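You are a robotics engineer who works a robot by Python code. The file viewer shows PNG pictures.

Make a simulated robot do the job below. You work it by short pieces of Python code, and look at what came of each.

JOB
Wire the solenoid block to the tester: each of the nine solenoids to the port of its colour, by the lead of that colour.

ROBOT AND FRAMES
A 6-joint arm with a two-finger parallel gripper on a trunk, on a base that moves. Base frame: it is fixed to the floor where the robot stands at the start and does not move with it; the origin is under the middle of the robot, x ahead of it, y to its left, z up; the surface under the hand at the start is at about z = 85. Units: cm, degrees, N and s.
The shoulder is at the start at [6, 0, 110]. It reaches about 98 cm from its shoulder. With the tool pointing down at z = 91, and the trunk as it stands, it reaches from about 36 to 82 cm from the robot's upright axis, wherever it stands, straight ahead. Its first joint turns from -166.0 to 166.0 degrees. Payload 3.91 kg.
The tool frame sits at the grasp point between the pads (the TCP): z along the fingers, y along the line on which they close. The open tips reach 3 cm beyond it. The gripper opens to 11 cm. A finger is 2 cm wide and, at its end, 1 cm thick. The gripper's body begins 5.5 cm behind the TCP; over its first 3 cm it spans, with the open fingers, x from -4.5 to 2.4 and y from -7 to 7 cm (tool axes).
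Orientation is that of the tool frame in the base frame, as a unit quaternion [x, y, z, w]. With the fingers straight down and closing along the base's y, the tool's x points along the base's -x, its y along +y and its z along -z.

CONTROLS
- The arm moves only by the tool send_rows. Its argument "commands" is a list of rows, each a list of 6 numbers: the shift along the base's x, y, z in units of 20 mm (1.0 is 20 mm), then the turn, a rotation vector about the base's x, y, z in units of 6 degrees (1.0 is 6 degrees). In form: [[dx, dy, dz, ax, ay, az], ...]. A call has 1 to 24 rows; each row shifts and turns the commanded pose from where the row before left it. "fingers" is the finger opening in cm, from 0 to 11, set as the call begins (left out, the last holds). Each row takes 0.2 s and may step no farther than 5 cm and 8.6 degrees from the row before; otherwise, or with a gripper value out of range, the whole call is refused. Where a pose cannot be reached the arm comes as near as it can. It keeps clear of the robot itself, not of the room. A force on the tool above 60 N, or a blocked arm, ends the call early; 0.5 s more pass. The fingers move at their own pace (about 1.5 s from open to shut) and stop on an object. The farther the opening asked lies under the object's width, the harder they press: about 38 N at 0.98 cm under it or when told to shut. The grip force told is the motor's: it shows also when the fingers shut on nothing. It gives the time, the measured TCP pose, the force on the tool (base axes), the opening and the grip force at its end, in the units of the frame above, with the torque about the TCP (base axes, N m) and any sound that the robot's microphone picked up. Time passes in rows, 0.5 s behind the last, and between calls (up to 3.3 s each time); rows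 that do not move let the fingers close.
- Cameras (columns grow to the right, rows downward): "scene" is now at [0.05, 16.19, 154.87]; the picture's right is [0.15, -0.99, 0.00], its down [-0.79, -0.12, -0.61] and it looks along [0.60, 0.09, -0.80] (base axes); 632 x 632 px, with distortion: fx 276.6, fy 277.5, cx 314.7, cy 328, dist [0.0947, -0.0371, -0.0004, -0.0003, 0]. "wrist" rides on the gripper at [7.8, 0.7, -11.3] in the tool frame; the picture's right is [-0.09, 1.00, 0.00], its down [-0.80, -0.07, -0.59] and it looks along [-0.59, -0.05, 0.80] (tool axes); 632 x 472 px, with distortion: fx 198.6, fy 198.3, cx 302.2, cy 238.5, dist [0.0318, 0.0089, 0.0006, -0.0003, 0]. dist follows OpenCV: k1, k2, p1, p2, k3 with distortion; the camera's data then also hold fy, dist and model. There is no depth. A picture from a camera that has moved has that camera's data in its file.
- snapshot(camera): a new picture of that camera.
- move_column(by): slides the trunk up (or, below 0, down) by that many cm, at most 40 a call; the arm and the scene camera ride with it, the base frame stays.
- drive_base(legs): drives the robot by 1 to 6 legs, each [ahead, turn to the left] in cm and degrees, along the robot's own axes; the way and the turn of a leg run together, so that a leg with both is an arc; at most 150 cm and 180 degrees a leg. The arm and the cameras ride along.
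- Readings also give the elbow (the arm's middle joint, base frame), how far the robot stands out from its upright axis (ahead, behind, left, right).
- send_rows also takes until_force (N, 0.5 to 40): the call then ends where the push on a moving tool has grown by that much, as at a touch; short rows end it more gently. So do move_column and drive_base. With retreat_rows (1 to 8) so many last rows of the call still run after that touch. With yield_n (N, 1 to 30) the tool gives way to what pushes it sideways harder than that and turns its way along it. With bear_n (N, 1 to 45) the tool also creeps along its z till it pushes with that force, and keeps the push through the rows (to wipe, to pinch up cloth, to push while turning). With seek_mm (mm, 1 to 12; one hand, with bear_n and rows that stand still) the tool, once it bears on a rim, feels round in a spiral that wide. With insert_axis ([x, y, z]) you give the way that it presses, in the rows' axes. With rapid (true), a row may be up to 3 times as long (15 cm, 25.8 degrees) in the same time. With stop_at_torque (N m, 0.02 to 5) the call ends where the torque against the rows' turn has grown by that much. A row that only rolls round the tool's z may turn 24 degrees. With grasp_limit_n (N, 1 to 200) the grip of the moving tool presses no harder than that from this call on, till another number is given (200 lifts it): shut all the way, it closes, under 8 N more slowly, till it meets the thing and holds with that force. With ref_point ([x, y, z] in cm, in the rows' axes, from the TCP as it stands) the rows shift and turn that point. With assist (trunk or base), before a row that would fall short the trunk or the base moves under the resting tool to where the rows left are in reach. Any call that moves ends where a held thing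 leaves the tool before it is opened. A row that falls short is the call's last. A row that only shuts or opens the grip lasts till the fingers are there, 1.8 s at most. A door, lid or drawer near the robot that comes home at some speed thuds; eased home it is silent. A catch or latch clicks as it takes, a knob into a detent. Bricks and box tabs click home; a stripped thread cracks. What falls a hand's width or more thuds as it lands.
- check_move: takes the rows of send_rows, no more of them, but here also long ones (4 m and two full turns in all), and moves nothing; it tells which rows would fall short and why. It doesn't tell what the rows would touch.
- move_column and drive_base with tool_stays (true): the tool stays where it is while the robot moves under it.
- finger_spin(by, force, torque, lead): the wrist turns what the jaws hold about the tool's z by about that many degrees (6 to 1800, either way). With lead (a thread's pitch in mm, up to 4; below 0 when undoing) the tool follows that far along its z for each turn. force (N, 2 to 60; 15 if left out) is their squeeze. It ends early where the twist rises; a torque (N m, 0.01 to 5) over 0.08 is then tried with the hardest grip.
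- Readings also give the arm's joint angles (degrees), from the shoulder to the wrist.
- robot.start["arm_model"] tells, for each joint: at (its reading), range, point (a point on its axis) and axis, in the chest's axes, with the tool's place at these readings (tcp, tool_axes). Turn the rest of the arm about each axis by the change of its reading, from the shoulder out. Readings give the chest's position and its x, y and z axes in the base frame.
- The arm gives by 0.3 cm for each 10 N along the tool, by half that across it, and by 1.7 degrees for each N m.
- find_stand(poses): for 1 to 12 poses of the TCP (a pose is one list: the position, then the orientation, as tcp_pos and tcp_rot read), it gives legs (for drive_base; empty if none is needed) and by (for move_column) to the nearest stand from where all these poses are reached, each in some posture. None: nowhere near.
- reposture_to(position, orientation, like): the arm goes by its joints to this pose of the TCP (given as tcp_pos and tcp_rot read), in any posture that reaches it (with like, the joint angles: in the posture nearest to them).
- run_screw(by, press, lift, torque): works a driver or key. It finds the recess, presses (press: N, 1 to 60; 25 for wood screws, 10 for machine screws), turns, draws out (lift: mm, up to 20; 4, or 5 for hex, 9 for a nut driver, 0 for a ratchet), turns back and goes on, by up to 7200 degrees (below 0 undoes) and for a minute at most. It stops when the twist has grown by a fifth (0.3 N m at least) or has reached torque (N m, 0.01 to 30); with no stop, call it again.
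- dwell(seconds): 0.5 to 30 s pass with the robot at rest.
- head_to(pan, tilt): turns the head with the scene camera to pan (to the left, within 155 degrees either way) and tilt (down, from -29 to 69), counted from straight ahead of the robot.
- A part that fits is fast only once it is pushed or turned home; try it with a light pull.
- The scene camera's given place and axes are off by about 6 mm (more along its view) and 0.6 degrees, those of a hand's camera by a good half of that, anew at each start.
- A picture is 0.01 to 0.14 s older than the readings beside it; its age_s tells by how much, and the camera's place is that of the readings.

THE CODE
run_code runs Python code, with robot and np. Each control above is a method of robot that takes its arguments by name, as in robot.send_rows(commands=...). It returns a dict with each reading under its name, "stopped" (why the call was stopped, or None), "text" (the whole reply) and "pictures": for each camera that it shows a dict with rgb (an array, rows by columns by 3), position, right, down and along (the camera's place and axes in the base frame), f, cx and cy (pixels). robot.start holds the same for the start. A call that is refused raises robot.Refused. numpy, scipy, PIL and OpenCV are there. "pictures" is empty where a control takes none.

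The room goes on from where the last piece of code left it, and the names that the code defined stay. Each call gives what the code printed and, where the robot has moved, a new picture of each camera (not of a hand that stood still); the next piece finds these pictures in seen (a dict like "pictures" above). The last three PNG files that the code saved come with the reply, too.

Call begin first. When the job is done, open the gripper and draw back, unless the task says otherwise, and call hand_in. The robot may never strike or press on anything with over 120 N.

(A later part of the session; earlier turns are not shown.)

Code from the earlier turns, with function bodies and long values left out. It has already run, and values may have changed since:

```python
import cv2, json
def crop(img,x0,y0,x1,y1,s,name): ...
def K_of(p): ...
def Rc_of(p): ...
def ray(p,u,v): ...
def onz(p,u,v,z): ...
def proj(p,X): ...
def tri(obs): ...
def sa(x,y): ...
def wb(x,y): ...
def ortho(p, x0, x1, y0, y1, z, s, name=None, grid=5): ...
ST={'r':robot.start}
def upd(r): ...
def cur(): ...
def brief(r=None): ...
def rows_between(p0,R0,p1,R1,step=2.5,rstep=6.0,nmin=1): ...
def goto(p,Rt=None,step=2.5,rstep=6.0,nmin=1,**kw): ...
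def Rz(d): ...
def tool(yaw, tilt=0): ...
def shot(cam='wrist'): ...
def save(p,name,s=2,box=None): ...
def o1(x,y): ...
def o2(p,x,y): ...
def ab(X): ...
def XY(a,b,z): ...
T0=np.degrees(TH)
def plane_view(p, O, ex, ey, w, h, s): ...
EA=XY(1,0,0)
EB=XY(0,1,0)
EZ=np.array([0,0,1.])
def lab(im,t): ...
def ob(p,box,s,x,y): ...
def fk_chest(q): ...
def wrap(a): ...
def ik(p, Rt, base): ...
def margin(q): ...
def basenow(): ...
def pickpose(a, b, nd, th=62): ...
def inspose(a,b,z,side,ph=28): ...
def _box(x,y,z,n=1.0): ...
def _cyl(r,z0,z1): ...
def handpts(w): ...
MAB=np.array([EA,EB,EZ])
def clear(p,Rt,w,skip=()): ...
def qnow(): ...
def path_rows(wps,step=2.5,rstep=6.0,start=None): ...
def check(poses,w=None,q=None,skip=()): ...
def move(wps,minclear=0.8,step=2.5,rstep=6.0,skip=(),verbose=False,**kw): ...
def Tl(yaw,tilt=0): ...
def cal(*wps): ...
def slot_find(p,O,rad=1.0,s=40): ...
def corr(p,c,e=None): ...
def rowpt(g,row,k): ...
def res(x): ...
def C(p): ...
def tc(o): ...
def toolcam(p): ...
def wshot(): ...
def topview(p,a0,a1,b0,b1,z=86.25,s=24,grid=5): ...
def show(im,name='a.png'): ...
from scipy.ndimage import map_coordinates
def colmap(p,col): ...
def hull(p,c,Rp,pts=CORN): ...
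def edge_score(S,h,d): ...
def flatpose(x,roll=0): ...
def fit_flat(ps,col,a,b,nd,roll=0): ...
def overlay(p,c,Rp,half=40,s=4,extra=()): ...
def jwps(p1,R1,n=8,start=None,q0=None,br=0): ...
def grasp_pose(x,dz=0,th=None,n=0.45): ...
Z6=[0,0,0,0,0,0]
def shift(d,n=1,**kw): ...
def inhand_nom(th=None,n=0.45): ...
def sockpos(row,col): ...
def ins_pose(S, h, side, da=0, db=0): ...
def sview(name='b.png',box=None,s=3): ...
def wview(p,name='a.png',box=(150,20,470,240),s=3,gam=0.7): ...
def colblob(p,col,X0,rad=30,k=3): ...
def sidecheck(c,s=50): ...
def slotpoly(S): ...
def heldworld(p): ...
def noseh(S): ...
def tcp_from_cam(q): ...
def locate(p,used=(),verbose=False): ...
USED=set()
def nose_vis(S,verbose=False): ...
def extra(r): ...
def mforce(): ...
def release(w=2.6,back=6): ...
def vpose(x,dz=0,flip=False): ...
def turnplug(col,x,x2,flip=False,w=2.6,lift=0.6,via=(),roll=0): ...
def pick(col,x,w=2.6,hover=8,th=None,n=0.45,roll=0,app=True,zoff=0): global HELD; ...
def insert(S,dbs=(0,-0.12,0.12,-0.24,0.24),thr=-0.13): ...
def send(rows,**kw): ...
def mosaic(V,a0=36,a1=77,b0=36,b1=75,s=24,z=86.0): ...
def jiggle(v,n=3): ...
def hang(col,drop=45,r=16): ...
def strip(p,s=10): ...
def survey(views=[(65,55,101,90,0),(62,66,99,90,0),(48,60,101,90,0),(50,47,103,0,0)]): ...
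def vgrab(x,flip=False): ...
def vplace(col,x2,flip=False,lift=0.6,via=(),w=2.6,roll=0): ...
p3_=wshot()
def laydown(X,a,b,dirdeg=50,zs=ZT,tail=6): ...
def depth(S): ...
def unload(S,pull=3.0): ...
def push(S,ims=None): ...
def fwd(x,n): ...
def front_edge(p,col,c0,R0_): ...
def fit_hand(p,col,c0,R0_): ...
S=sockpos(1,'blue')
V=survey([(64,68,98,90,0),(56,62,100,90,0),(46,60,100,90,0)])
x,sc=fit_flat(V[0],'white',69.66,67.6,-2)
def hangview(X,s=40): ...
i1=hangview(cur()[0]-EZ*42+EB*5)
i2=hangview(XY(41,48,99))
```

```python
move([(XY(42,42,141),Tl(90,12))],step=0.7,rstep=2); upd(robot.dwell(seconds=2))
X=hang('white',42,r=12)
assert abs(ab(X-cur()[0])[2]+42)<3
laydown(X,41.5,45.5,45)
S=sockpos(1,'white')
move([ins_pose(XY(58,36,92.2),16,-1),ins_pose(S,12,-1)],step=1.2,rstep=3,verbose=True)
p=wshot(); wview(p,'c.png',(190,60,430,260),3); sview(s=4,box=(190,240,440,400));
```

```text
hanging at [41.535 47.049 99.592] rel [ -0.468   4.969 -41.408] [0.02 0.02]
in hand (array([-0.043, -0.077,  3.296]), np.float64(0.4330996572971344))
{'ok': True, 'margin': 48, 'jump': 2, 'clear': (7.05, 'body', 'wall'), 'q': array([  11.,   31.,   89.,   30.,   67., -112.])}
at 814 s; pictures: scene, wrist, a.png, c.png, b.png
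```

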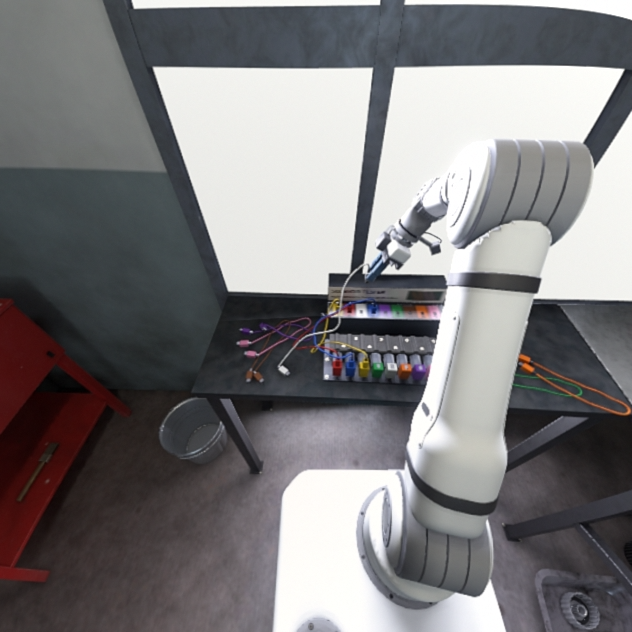

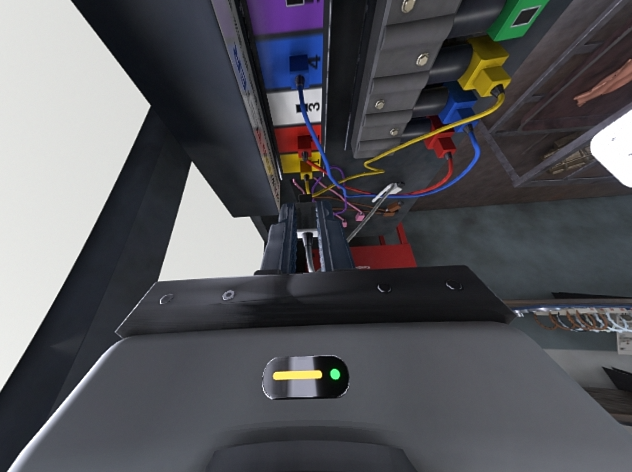

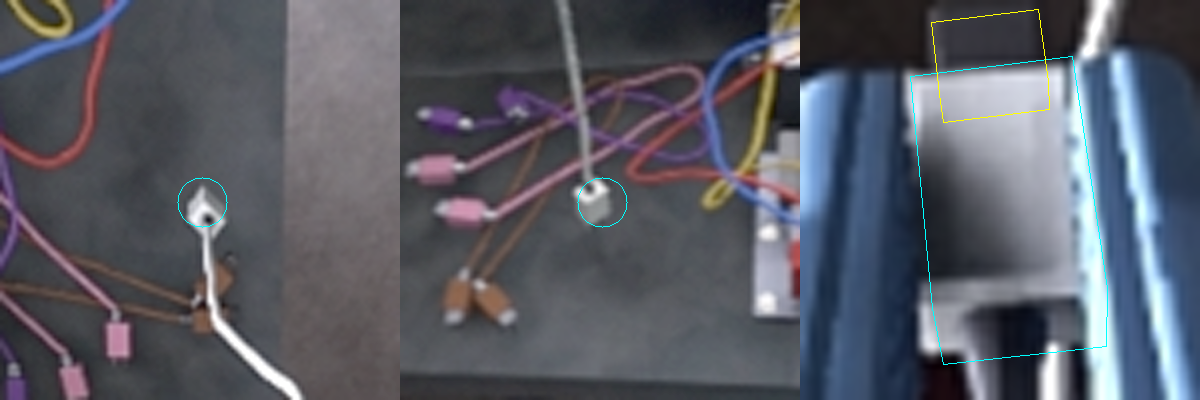

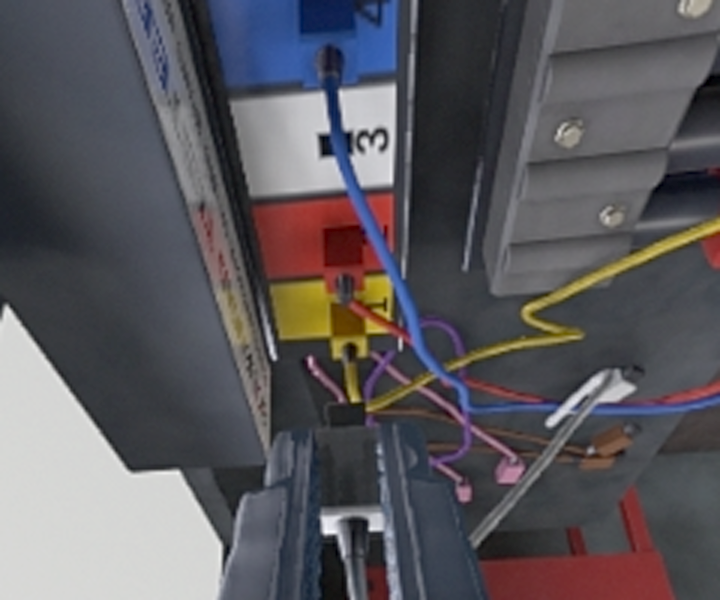

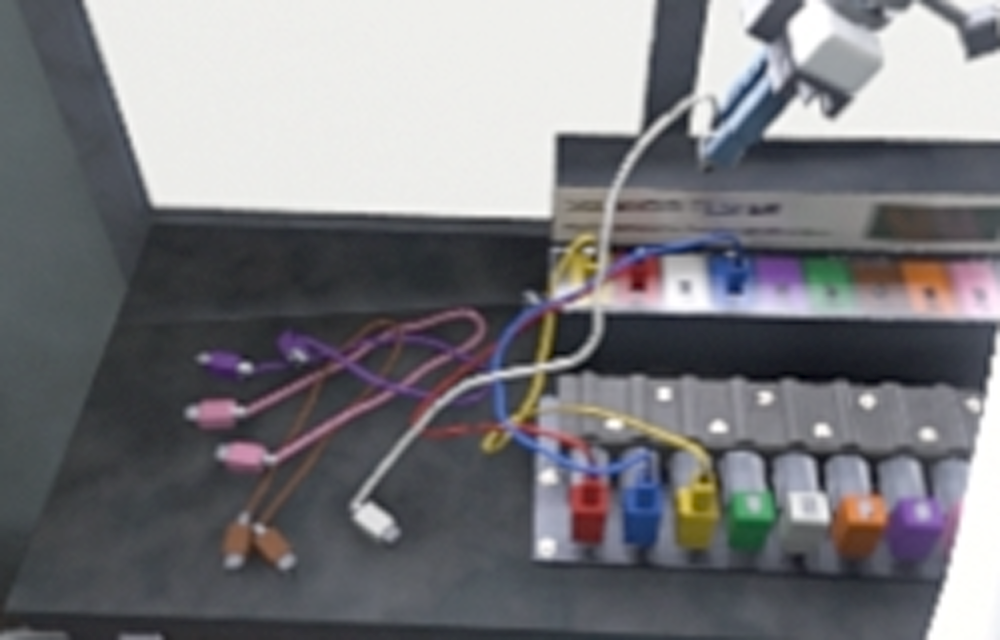

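```python
move([ins_pose(S,7.5,-1,da=1.5,db=0.8)],step=1.0,minclear=0.3,verbose=True); p1_=wshot()
move([ins_pose(S,4.5,-1,da=1.5,db=0.8)],step=0.6,minclear=0.15,verbose=True,until_force=4); p2_=wshot(); brief()
show(np.hstack([wview(q,None,(240,100,380,260),4) for q in (p1_,p2_)]))
```

```text
{'ok': True, 'margin': 49, 'jump': 1, 'clear': (2.4, 'fing', 'panel'), 'q': array([  10.,   36.,   89.,   32.,   63., -114.])}
{'ok': True, 'margin': 53, 'jump': 1, 'clear': (1.01, 'fing', 'panel'), 'q': array([  10.,   38.,   90.,   33.,   60., -116.])}
t 817.5 pos [57.91, 37.37, 100.96] rot [0.75, -0.616, -0.185, -0.155] F [0.5, 0.3, -0.8] M [0.0, -0.01, 0.01] w 1.47 g 38.0 q [10.0, 38.0, 0.0, 90.5, 32.8, 59.2, -115.7] stop None {}
at 818 s; pictures: scene, wrist, a.png
```

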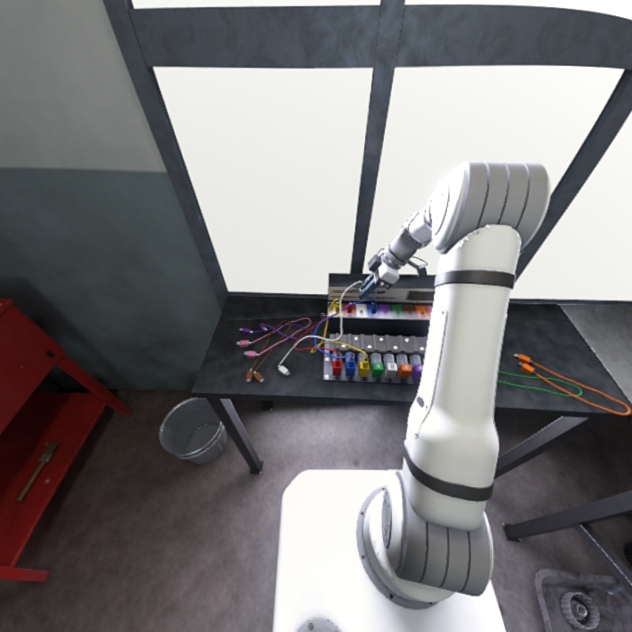

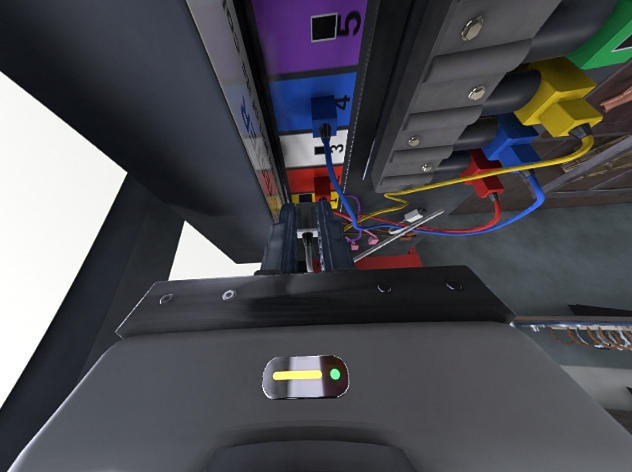

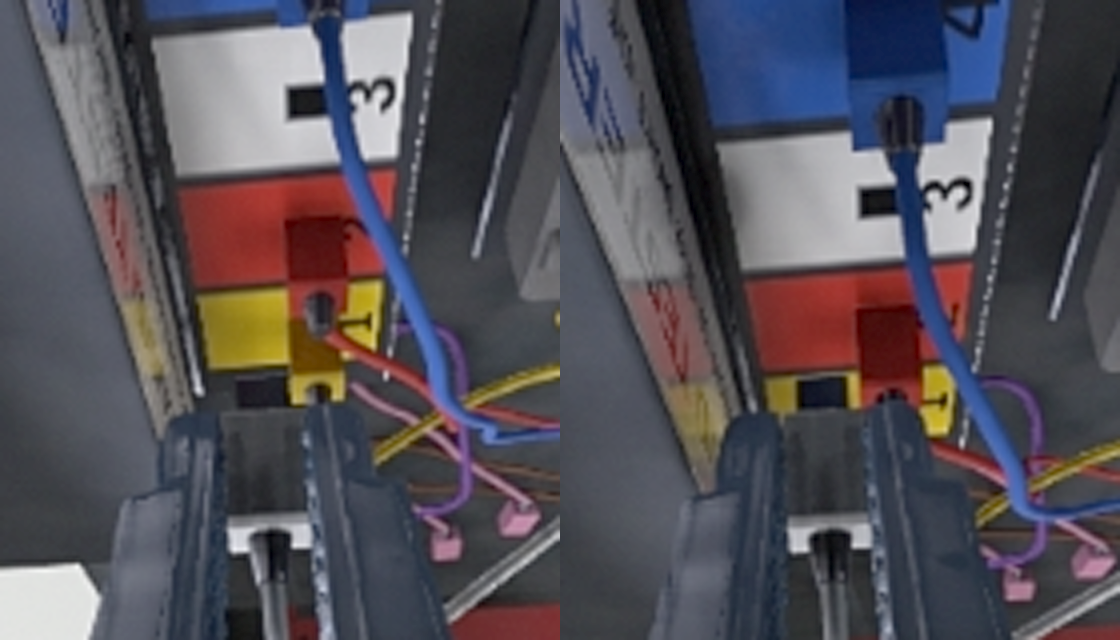

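```python
FIXED={'on':True}
_fh2=fit_hand
def fit_hand(p,col,c0,R0_):
    if FIXED['on']: return np.array([0,0.045,0.]),1.0,(c0+R0_.apply([0,0.045,0]),R0_)
    return _fh2(p,col,c0,R0_)
move([ins_pose(S,1.6,-1,da=1.5,db=0.5)],step=0.5,minclear=0.15,until_force=4); assert not ST['r']['stopped']
move([ins_pose(S,1.1,-1)],step=0.4,minclear=0.15,until_force=4); assert not ST['r']['stopped']
d,x,n,q=nose_vis(S,True); print(d,x,n,ST['r']['wrist_force']); show(overlay(q,*heldworld(q),half=60,s=4,extra=[slotpoly(S)]),'c.png')
insert(S,dbs=(0.08,-0.05,0.2,-0.18,0.32)); release(); USED.add((1,6)); FIXED['on']=False
move([(XY(58,22,112),None),(XY(44,42,112),Tl(45,0)),(XY(44,49,99),Tl(30,0))],verbose=True); p=wshot()
show(topview(p,34,54,38,60,s=25),'b.png')
```

```text
[(1, 4)] [ 0.046  0.003 -0.002  0.002 -0.036 -0.018] 0.02500173544245854
[ 0.239 -0.066  1.082] [0.    0.045 0.   ] 1 [0.4, 0.3, 0.8]
near 0.08 [-0.095 -0.057  0.658] [0.    0.045 0.   ] 1
touch [ 0.029  0.015 -0.236] [0.    0.045 0.   ] 1 [0.1, -0.4, 0.0]
HEARD snap
push [ 2.44  0.39 16.59] [0.22, 0.06, -0.01] -0.857 ['snap']
push [ 0.04  0.15 21.46] [0.28, 0.19, -0.01] -0.833 ['snap', None]
pull test F [ 3.17 -2.06 -3.81] depth -0.836 -> -0.904
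{'ok': True, 'margin': 32, 'jump': 11, 'clear': (4.88, 'fing', 'panel'), 'q': array([-31.,  24., 115.,   0.,  41.,   4.])}
at 847 s; pictures: scene, wrist, c.png, a.png, b.png
```

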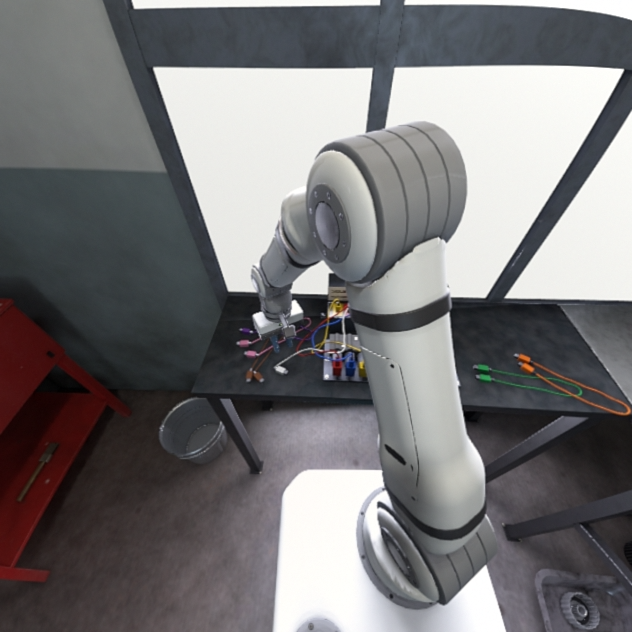

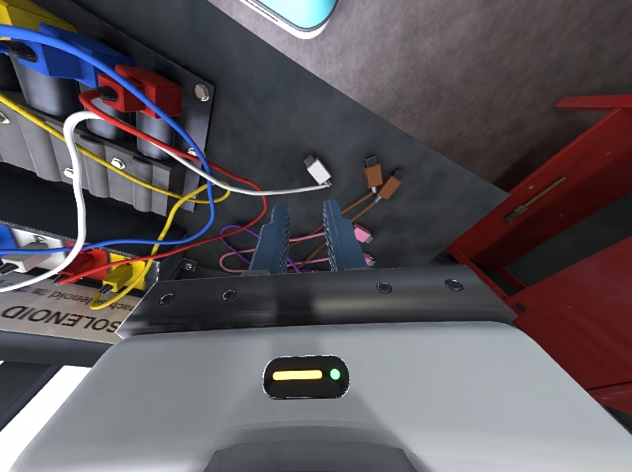

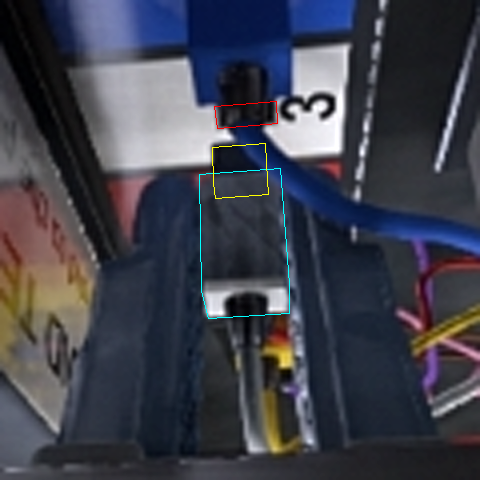

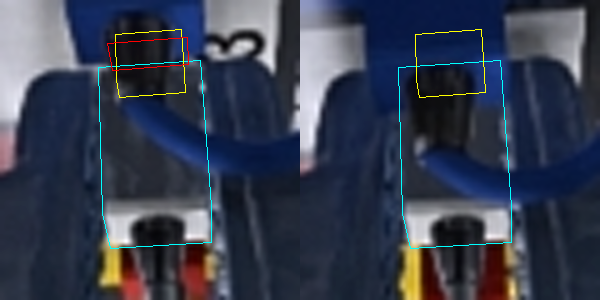

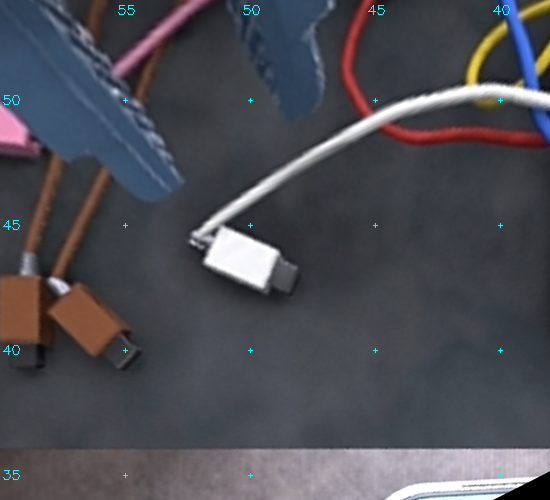

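```python
x,sc=fit_flat(p,'white',43.6,50.3,248); print(x,sc)
move([vpose(fwd(x,0.8),2.2)],fingers=2.3); p=wshot(); xx,sc=fit_flat(p,'white',*x); print(xx,sc); show(overlay(p,*flatpose(xx),half=50),'c.png')
assert np.linalg.norm(xx[:2]-x[:2])<0.5
x=(x+xx)/2; vgrab(fwd(x,0.8)); xx,p=vplace('white',fwd([42.0,49.5,197],0.8))
xx,sc=fit_flat(p,'white',42,49.5,197); print(xx,sc); show(overlay(p,*flatpose(xx),half=70,s=3),'b.png')
move([(XY(42,50,101),None)])
pick('white',xx,n=0.2)
```

```text
[ 43.798  50.418 246.794] 0.5466023683547974
[ 43.786  50.949 248.519] 0.4654378294944763
Traceback (most recent call last):
  File "code76", line 4, in <module>
    assert np.linalg.norm(xx[:2]-x[:2])<0.5
           ^^^^^^^^^^^^^^^^^^^^^^^^^^^^^^^^
AssertionError
at 849 s; pictures: scene, wrist, c.png
```

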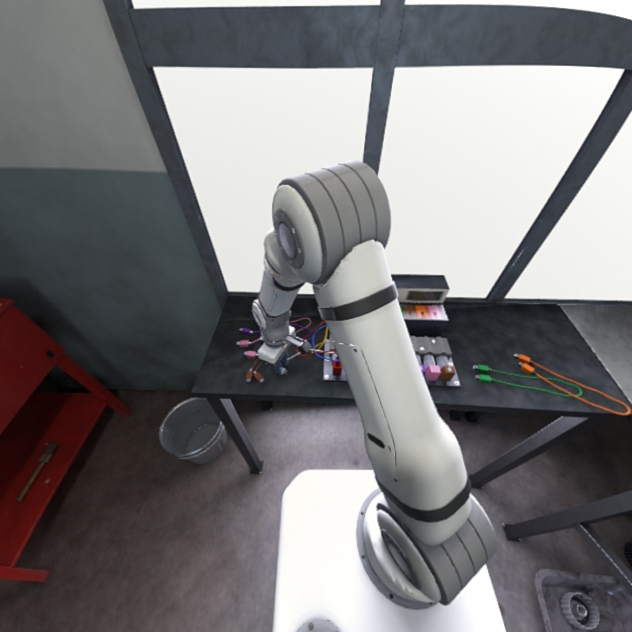

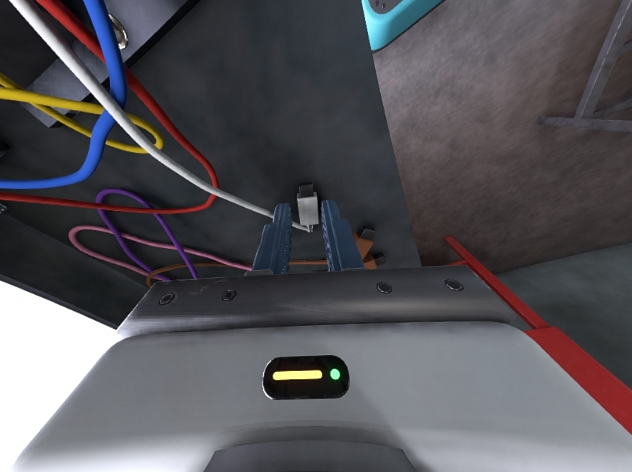

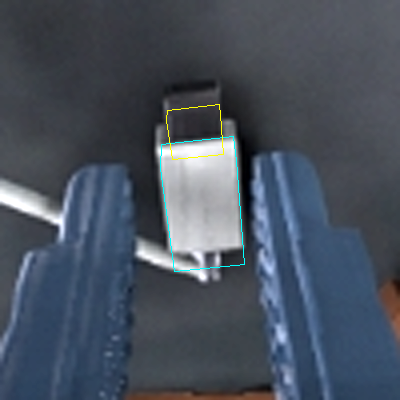

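```python
x=np.array([43.68,50.42,247.5]); vgrab(fwd(x,0.8)); xx,p=vplace('white',fwd([42.0,49.5,197],0.8))
xx,sc=fit_flat(p,'white',42,49.5,197); print(xx,sc); show(overlay(p,*flatpose(xx),half=70,s=3),'b.png')
move([(XY(42,50,101),None)])
pick('white',xx,n=0.2)
```

```text
width 1.47
now [ 42.091  49.457 206.99 ] 0.3496563136577606
[ 42.735  49.777 203.914] 0.5069186091423035
{'ok': True, 'margin': 6, 'jump': 3, 'clear': (8.15, 'fing', 'table'), 'q': array([-29.,  60.,  73.,   8., 109.,   7.])}
refit [ 42.291  49.367 203.28 ] 0.44
refit [ 42.28   49.517 206.088] 0.44
dz at touch -0.23 True
width 1.46
in hand (array([ 0.31 ,  0.023, -0.414]), np.float64(0.5532563328742981)) width 1.46
at 873 s; pictures: scene, wrist, b.png, a.png
```

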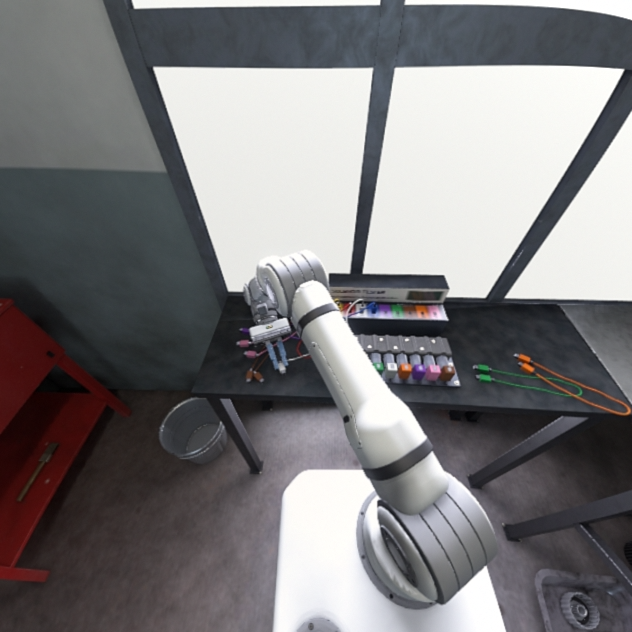

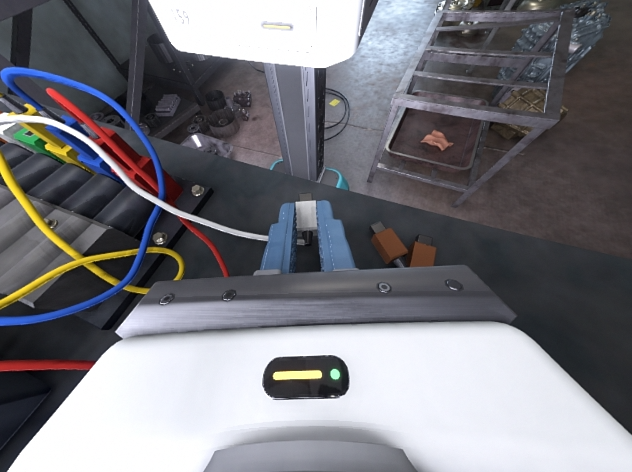

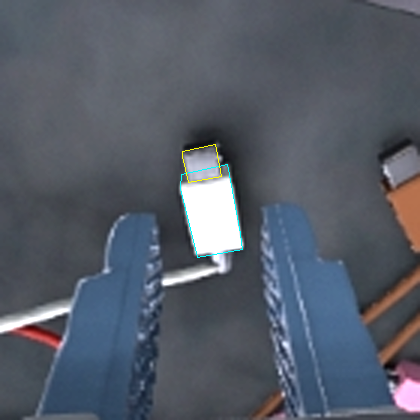

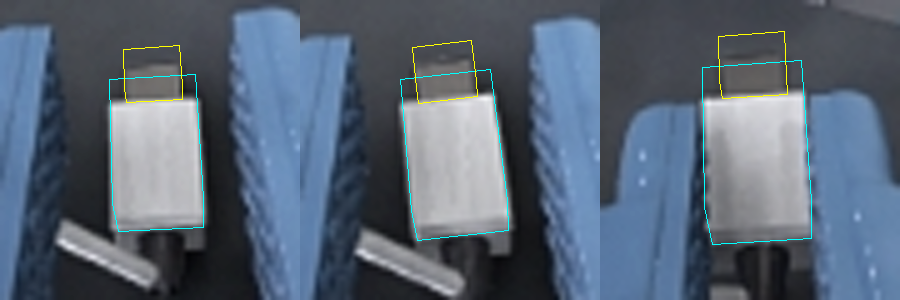

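```python
def fit_hand(p,col,c0,R0_):
    if FIXED['on']: return np.array([0,0.045,0.]),1.0,(c0+R0_.apply([0,0.045,0]),R0_)
    n,sc=front_edge(p,col,c0,R0_); x=np.array([n,0.045,0.]); return x,sc,(c0+R0_.apply([n,0.045,0]),R0_)
c0,Rh=inhand_nom(None,0.2); p=wshot(); xb=fit_hand(p,'white',c0,Rh); print(xb[:2]); HELD=dict(col='white',c=c0+Rh.apply([xb[0][0],0,0]),R=Rh)
im1=overlay(toolcam(p),*xb[2],half=40,s=5); FIXED['on']=True
S=sockpos(0,'white')
move([(XY(42,48,103),Tl(25,-45))],step=1.2,verbose=True)
move(jwps(*ins_pose(XY(44,34,90.4),19,-1),n=12),verbose=True,step=1.5,rstep=5); brief()
move([ins_pose(S,14,-1),ins_pose(S,5,-1),ins_pose(S,1.1,-1)],step=1.2,verbose=True)
d,x,n,q=nose_vis(S,True); print(d,x,n,ST['r']['wrist_force'])
show(np.hstack([im1,overlay(q,*heldworld(q),half=40,s=5,extra=[slotpoly(S)])])); sview(s=4,box=(190,240,440,400));
```

```text
(array([-0.22 ,  0.045,  0.   ]), np.float64(0.4884075368163902))
{'ok': True, 'margin': 11, 'jump': 3, 'clear': (4.27, 'fing', 'table'), 'q': array([-29.,  39.,  91.,   5.,  94.,   6.])}
{'ok': True, 'margin': 22, 'jump': 5, 'clear': (13.39, 'fing', 'block'), 'q': array([   3.,    3.,  121.,   33.,   60., -108.])}
t 881.4 pos [36.72, 40.72, 113.87] rot [0.751, -0.615, -0.189, -0.149] F [0.6, 1.3, 0.8] M [-0.05, 0.01, -0.02] w 1.46 g 37.9 q [2.4, 3.4, 0.0, 121.0, 32.5, 60.1, -107.0] stop None {}
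{'ok': True, 'margin': 20, 'jump': 2, 'clear': (2.38, 'fing', 'socks'), 'q': array([  25.,   25.,  127.,   37.,   46., -142.])}
[(0, 2), (0, 3), (0, 4)] [-0.034 -0.038 -0.036 -0.072  0.022  0.08 ] 0.11473410602951617
[ 0.119 -0.172  1.082] [0.    0.045 0.   ] 3 [-0.2, -0.5, 0.2]
at 888 s; pictures: scene, wrist, a.png, b.png
```

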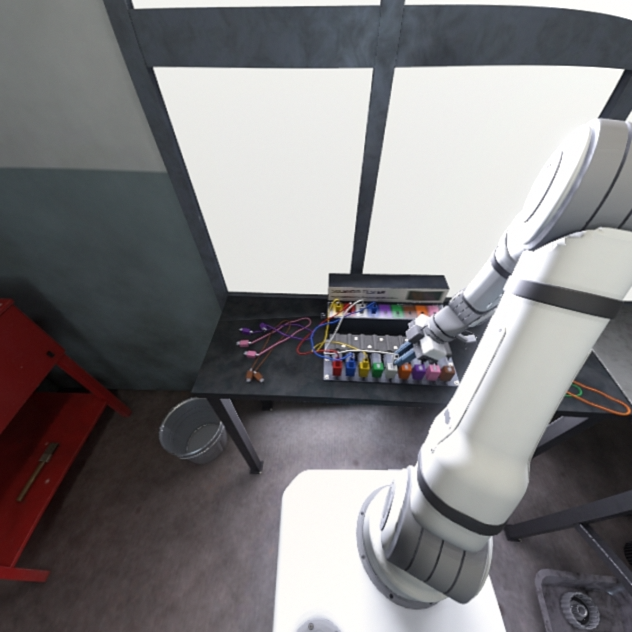

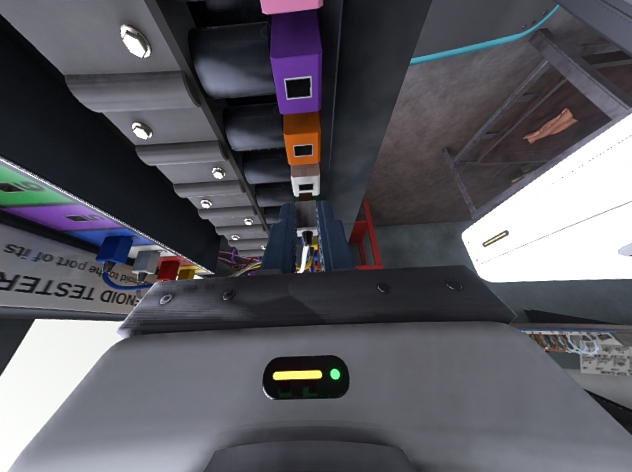

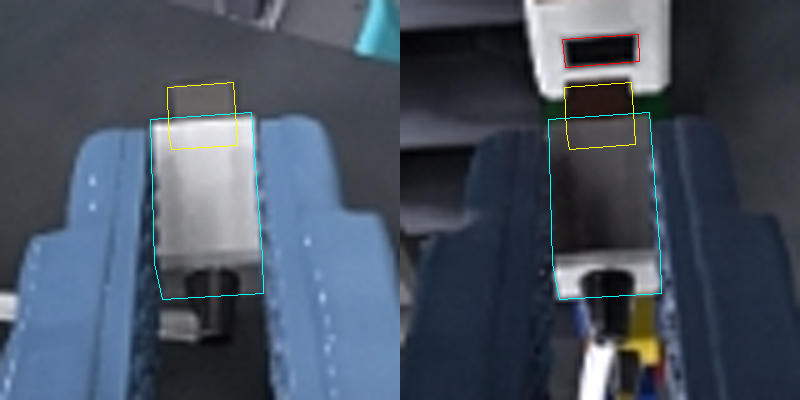

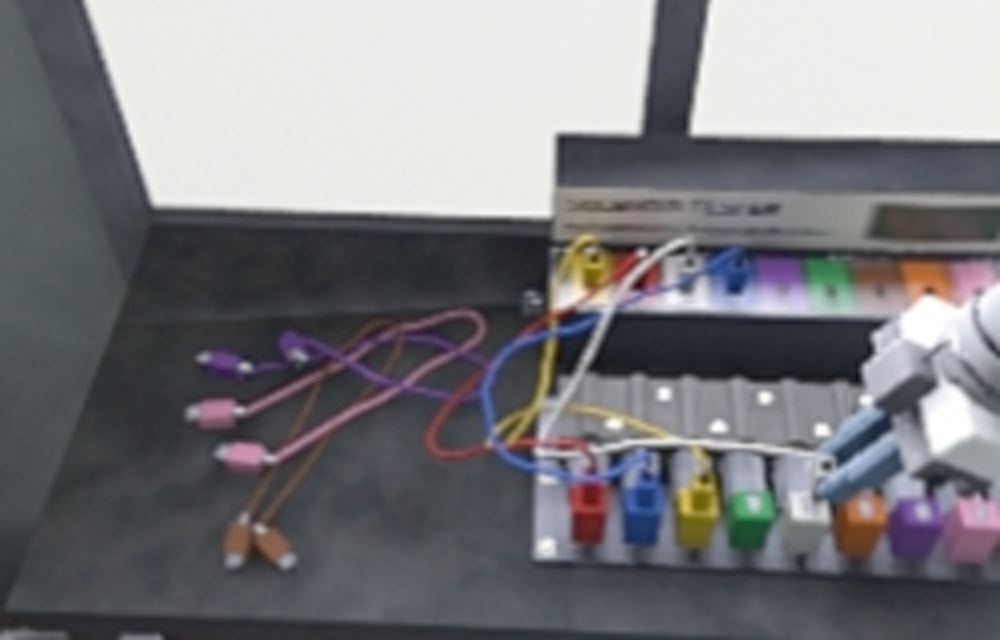

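```python
insert(S,dbs=(0.08,-0.05,0.2,-0.18,0.32)); release(); USED.add((0,4)); FIXED['on']=False
V=survey([(62,56,101,90,0),(56,64,99,90,0),(45,60,101,90,0),(56,52,101,0,0)]); show(mosaic(V,a1=70,b1=70,b0=38,s=25),'b.png')
```

```text
near 0.08 [0.027 0.116 0.473] [0.    0.045 0.   ] 3
touch [ 0.027  0.102 -0.217] [0.    0.045 0.   ] 2 [-0.5, 0.5, -0.8]
HEARD snap
push [ 0.32  1.13 15.12] [0.29, 0.08, -0.03] -0.964 ['snap']
push [ 0.84  1.73 20.59] [0.34, 0.11, -0.05] -0.946 ['snap', None]
pull test F [ 0.15 -0.63 -3.02] depth -0.946 -> -0.978
at 919 s; pictures: scene, wrist, a.png, b.png
```

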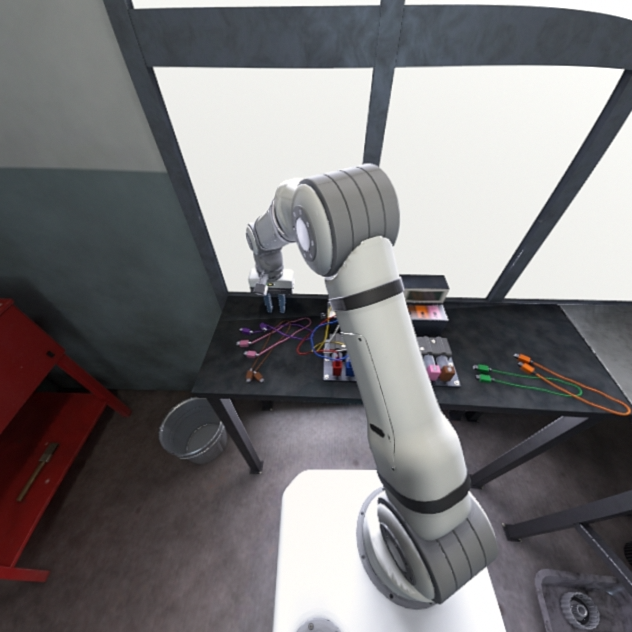

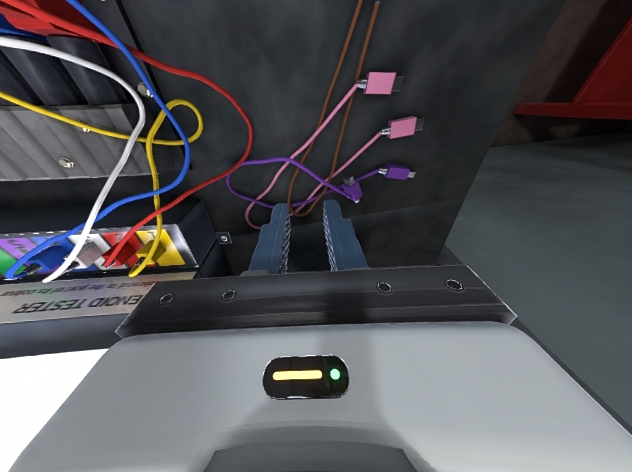

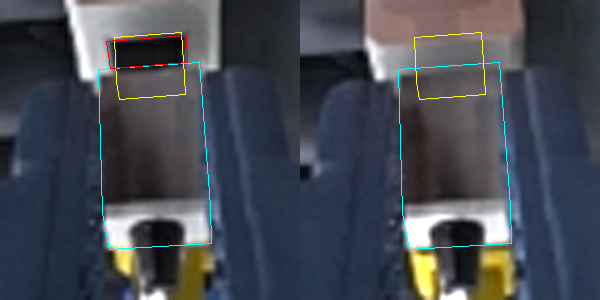

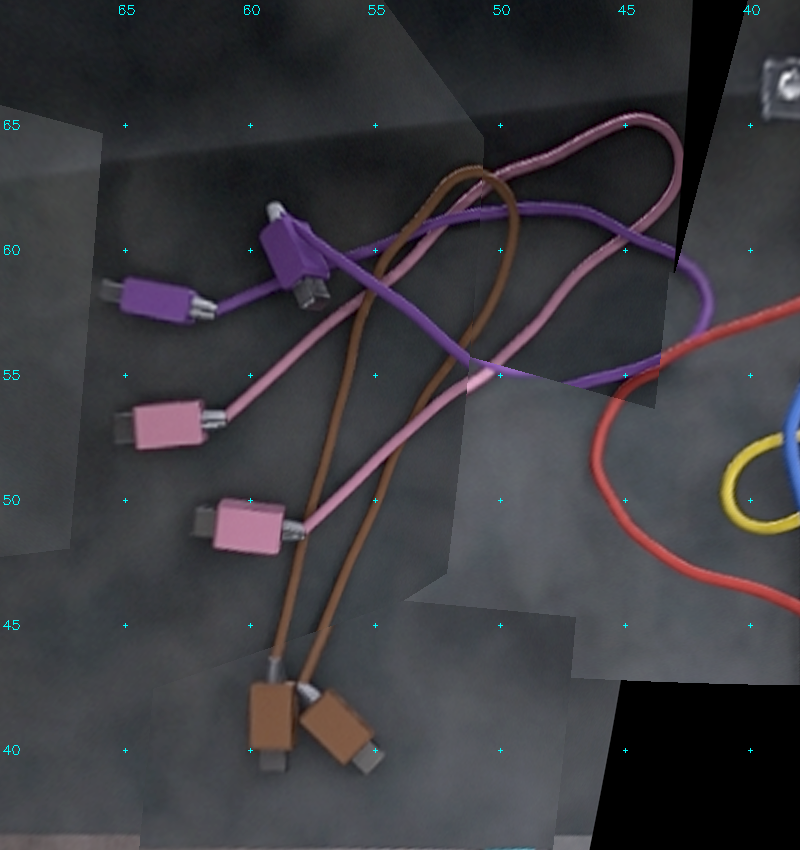

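```python
def cable3d(V,col,a0,a1,b0,b1,z0=85.2,z1=90,st=0.1):
    g=np.stack(np.meshgrid(np.arange(a0,a1,st),np.arange(b0,b1,st),np.arange(z0,z1,st),indexing='ij'),-1); X=g.reshape(-1,3)@MAB; sc=1
    for p in V:
        S=cv2.GaussianBlur(colmap(p,col),(0,0),0.8); uv=proj(p,X); v=map_coordinates(S,[uv[:,1],uv[:,0]],order=1); sc=sc*(v/max(v.max(),1e-3))
    return g,sc.reshape(g.shape[:3])
g,sc=cable3d([V[0],V[1],V[3]],'purple',54,62,48,59)
for j in range(0,110,10):
    i,k=np.unravel_index(sc[:,j].argmax(),sc[:,j].shape); print(g[i,j,k],round(sc[i,j,k],2))
show(np.hstack([topview(V[i],52,66,47,67,z=86.5,s=25) for i in (0,3)]))
```

```text
[54.  48.  85.2] 0.0
[54.  49.  85.2] 0.0
[54.  50.  85.2] 0.0
[61.5 51.  85.7] 0.27
[55.6 52.  89.1] 0.72
[56.6 53.  88.7] 0.65
[57.5 54.  88.5] 0.62
[58.3 55.  88.2] 0.53
[59.  56.  87.9] 0.5
[59.8 57.  87.4] 0.49
[60.3 58.  85.7] 0.65
at 919 s; pictures: a.png
```

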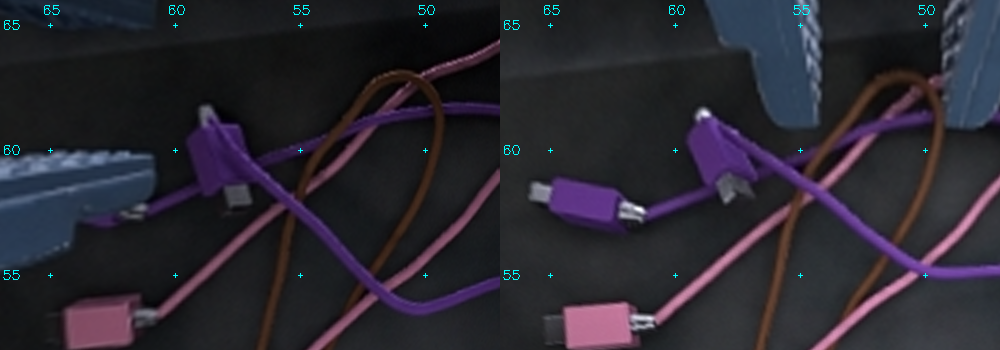

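```python
move([(XY(57.5,54,97),Tl(50,0)),(XY(57.5,54,90.4),Tl(50,0))],fingers=2.2,step=1.5)
r=send([Z6]*3,fingers=0.1); print(r['width'])
shift([0,0,6],6); move([(XY(64.6,60.5,96),Tl(25,0))],step=1.0); upd(robot.dwell(seconds=1)); p1_=wshot(); c=sview(s=5,box=(200,270,360,390))
def tipover(P0,dirdeg,Rt,L=4.6,extra=1.0,drop=4.0):
    d=Rz(T0+dirdeg).apply([1,0,0]); wp=[(P0+d*L*np.sin(t)-EZ*drop*(1-np.cos(t)),Rt) for t in np.linspace(0,np.pi/2,6)]
    move(wp+[(wp[-1][0]+d*extra,Rt)],minclear=0.2,step=0.6)
tipover(XY(64.6,60.5,93.4),205,Tl(25,0))
send([Z6]*3,fingers=2.2); shift([0,0,6],4); move([(XY(64,66,98),Tl(80,0))]); p=wshot(); show(topview(p,52,76,48,72,s=25))
```

```text
0.24
at 939 s; pictures: scene, wrist, b.png, a.png
```

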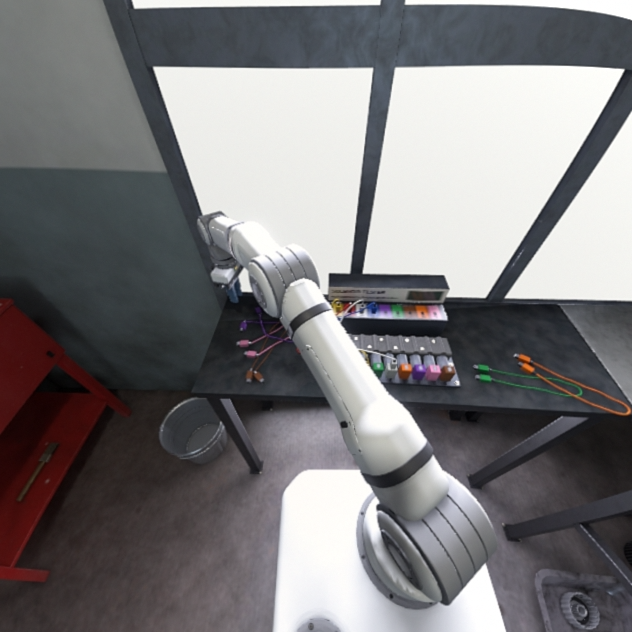

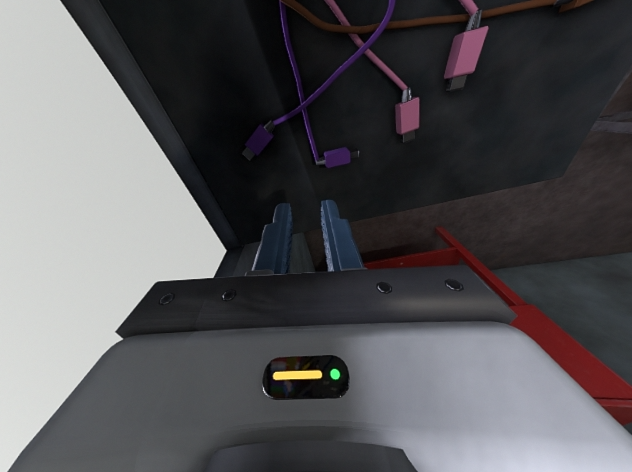

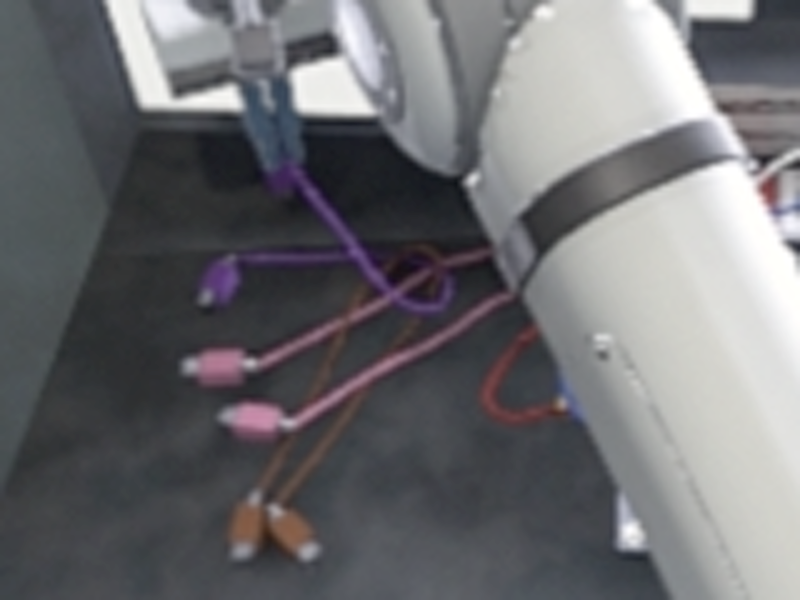

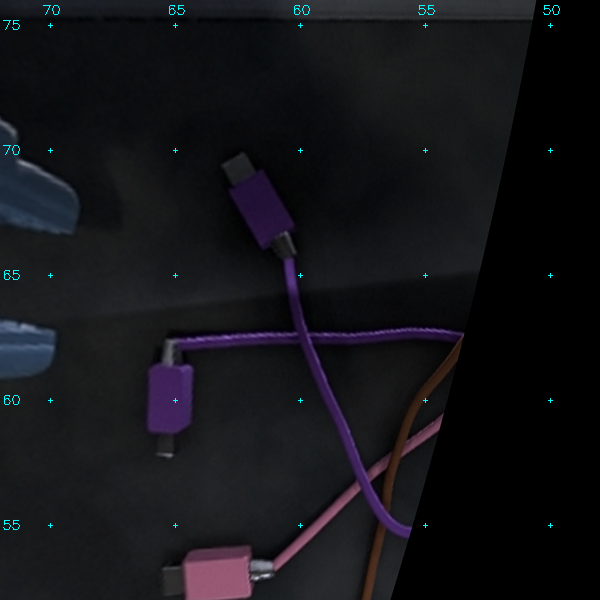

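```python
def front_edge_w(q,col,c0,R0_):
    S=colmap(q,col); ns=np.arange(0.0,2.3,0.02); prof=0
    for y in (-.4,-.2,0,.2,.4):
        uv=proj(q,c0+R0_.apply(np.stack([ns,ns*0+y,ns*0+.6],1))); prof=prof+map_coordinates(S,[uv[:,1],uv[:,0]],order=1)
    g=np.convolve(prof,[1]*8+[-1]*8,'same'); g[:9]=0; g[-9:]=0; j=g.argmin(); return ns[j]-1.24
def pick(col,x,w=2.6,hover=8,th=None,n=0.3,roll=0,app=True,zoff=0):
    global HELD
    FIXED['on']=False
    x=np.array(x,float); gp=lambda dz:grasp_pose(x,dz+zoff,th,n); ims=[]
    if app: move(jwps(*gp(hover),n=10),verbose=True,fingers=w)
    for dz in (2.8,1.5):
        move([gp(dz)],step=1.5,fingers=w); p=wshot(); xx,sc=fit_flat(p,col,*x,roll=roll); fe=front_edge_w(p,col,*flatpose(xx,roll)); xx=fwd(xx,fe)
        print('refit',xx,round(sc,2),round(fe,2)); ims.append(overlay(p,*flatpose(xx,roll),half=30,s=5))
        if sc<0.38 or np.linalg.norm(xx[:2]-x[:2])>0.8 or abs(xx[2]-x[2])>14:
            show(np.hstack(ims)); raise RuntimeError('plug not where expected')
        x=np.r_[(x[:2]+2*xx[:2])/3,(x[2]+xx[2])/2]
    move([gp(0.45)],minclear=0,step=0.6)
    r=goto(*gp(-0.4),step=0.1,until_force=3); dz=cur()[0][2]-gp(0)[0][2]; print('dz at touch',round(dz,2),r['stopped'] is not None)
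    if dz>0.25: show(np.hstack(ims)); raise RuntimeError('early touch')
    shift([0,0,0.08]); r=send([Z6]*3,fingers=0); print('width',r['width'])
    shift([0,0,3],4)
    c0,Rh=inhand_nom(th,n); p=wshot(); xb=fit_hand(p,col,c0,Rh); print('in hand',xb[:2],'width',ST['r']['width']); ims.append(overlay(toolcam(p),*xb[2],half=30,s=5))
    HELD=dict(col=col,c=c0+Rh.apply([xb[0][0],0,0]),R=Rh,dz=dz); show(np.hstack(ims)); FIXED['on']=True
x,sc=fit_flat(p,'purple',67.6,61.6,32); print(x,sc)
move([(XY(62,62,104),None)])
move(jwps(*grasp_pose(x,14,None,0.3),n=10),verbose=True,fingers=2.6)
pick('purple',x,app=False)
move([(XY(63,60,102),None)],step=1.2)
move(jwps(XY(60,54,114),Tl(90,10),n=10),step=1.2,rstep=5,verbose=True); p1_=wshot()
move([(XY(60,53,126),None)],step=1.0); p2_=wshot()
move([(XY(58,52,136),None)],step=1.0); p3_=wshot(); brief()
show(np.hstack([wview(q,None,(220,30,390,210),3) for q in (p1_,p2_,p3_)]),'c.png')
sview(s=4,box=(200,250,400,400));
```

```text
[67.77  61.582 30.144] 0.6325443387031555
{'ok': False, 'margin': -11, 'jump': 7, 'clear': (6.41, 'fing', 'wall'), 'q': array([ -30.,   39.,  105., -175.,   26.,   -4.])}
Traceback (most recent call last):
  File "code82", line 27, in <module>
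    move(jwps(*grasp_pose(x,14,None,0.3),n=10),verbose=True,fingers=2.6)
    ~~~~^^^^^^^^^^^^^^^^^^^^^^^^^^^^^^^^^^^^^^^^^^^^^^^^^^^^^^^^^^^^^^^^
  File "code14", line 48, in move
    if not c['ok'] or c['clear'][0]<minclear: raise RuntimeError('path refused '+str(c))
                                              ^^^^^^^^^^^^^^^^^^^^^^^^^^^^^^^^^^^^^^^^^^
RuntimeError: path refused {'ok': False, 'margin': -11, 'jump': 7, 'clear': (6.41, 'fing', 'wall'), 'q': array([ -30.,   39.,  105., -175.,   26.,   -4.])}
at 940 s; pictures: scene, wrist
```

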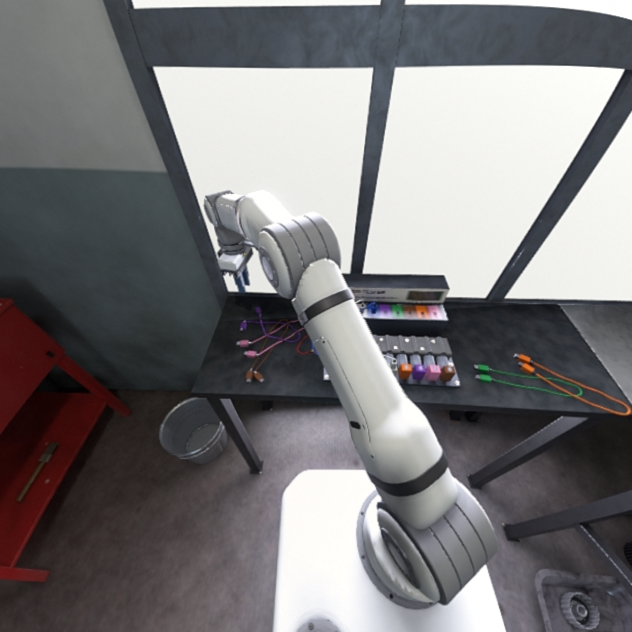

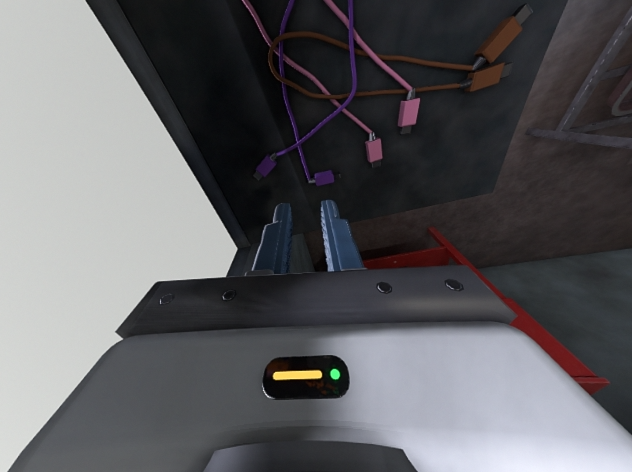

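```python
xx,p=turnplug('purple',x,np.array([68,60.2,-12.]),flip=True)
move([(XY(64,60,102),None)])
move(jwps(*grasp_pose(xx,12,None,0.3),n=10),verbose=True,fingers=2.6)
pick('purple',xx,app=False)
move([(XY(63,59,102),None)],step=1.2)
move(jwps(XY(60,54,114),Tl(90,10),n=10),step=1.2,rstep=5,verbose=True); p1_=wshot()
move([(XY(60,53,126),None)],step=1.0); p2_=wshot()
move([(XY(58,52,136),None)],step=1.0); p3_=wshot(); brief()
show(np.hstack([wview(q,None,(220,30,390,210),3) for q in (p1_,p2_,p3_)]),'c.png')
sview(s=4,box=(200,250,400,400));
```

```text
refit [67.875 61.58  30.416] 0.5881600975990295
width 1.49
now [67.8   59.959 -1.381] 0.6191641688346863
{'ok': True, 'margin': 46, 'jump': 4, 'clear': (6.92, 'fing', 'wall'), 'q': array([ -39.,   44.,   98., -110.,   40.,  -41.])}
refit [67.508 60.057 -2.827] 0.58 -0.02
refit [67.522 60.049 -2.953] 0.6 0.02
dz at touch -0.12 True
width 1.5
in hand (array([0.04 , 0.045, 0.   ]), np.float64(0.4768724040349879)) width 1.5
{'ok': True, 'margin': 46, 'jump': 5, 'clear': (9.68, 'body', 'wall'), 'q': array([-24.,  33.,  75.,  10.,  68., -66.])}
t 988.3 pos [46.43, 62.44, 135.95] rot [0.772, -0.629, -0.067, -0.055] F [0.5, 0.2, -0.6] M [-0.01, 0.02, -0.02] w 1.5 g 38.2 q [-23.2, 31.5, 0.0, 41.9, 9.1, 102.0, -61.5] stop None {}
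at 989 s; pictures: scene, wrist, a.png, c.png, b.png
```

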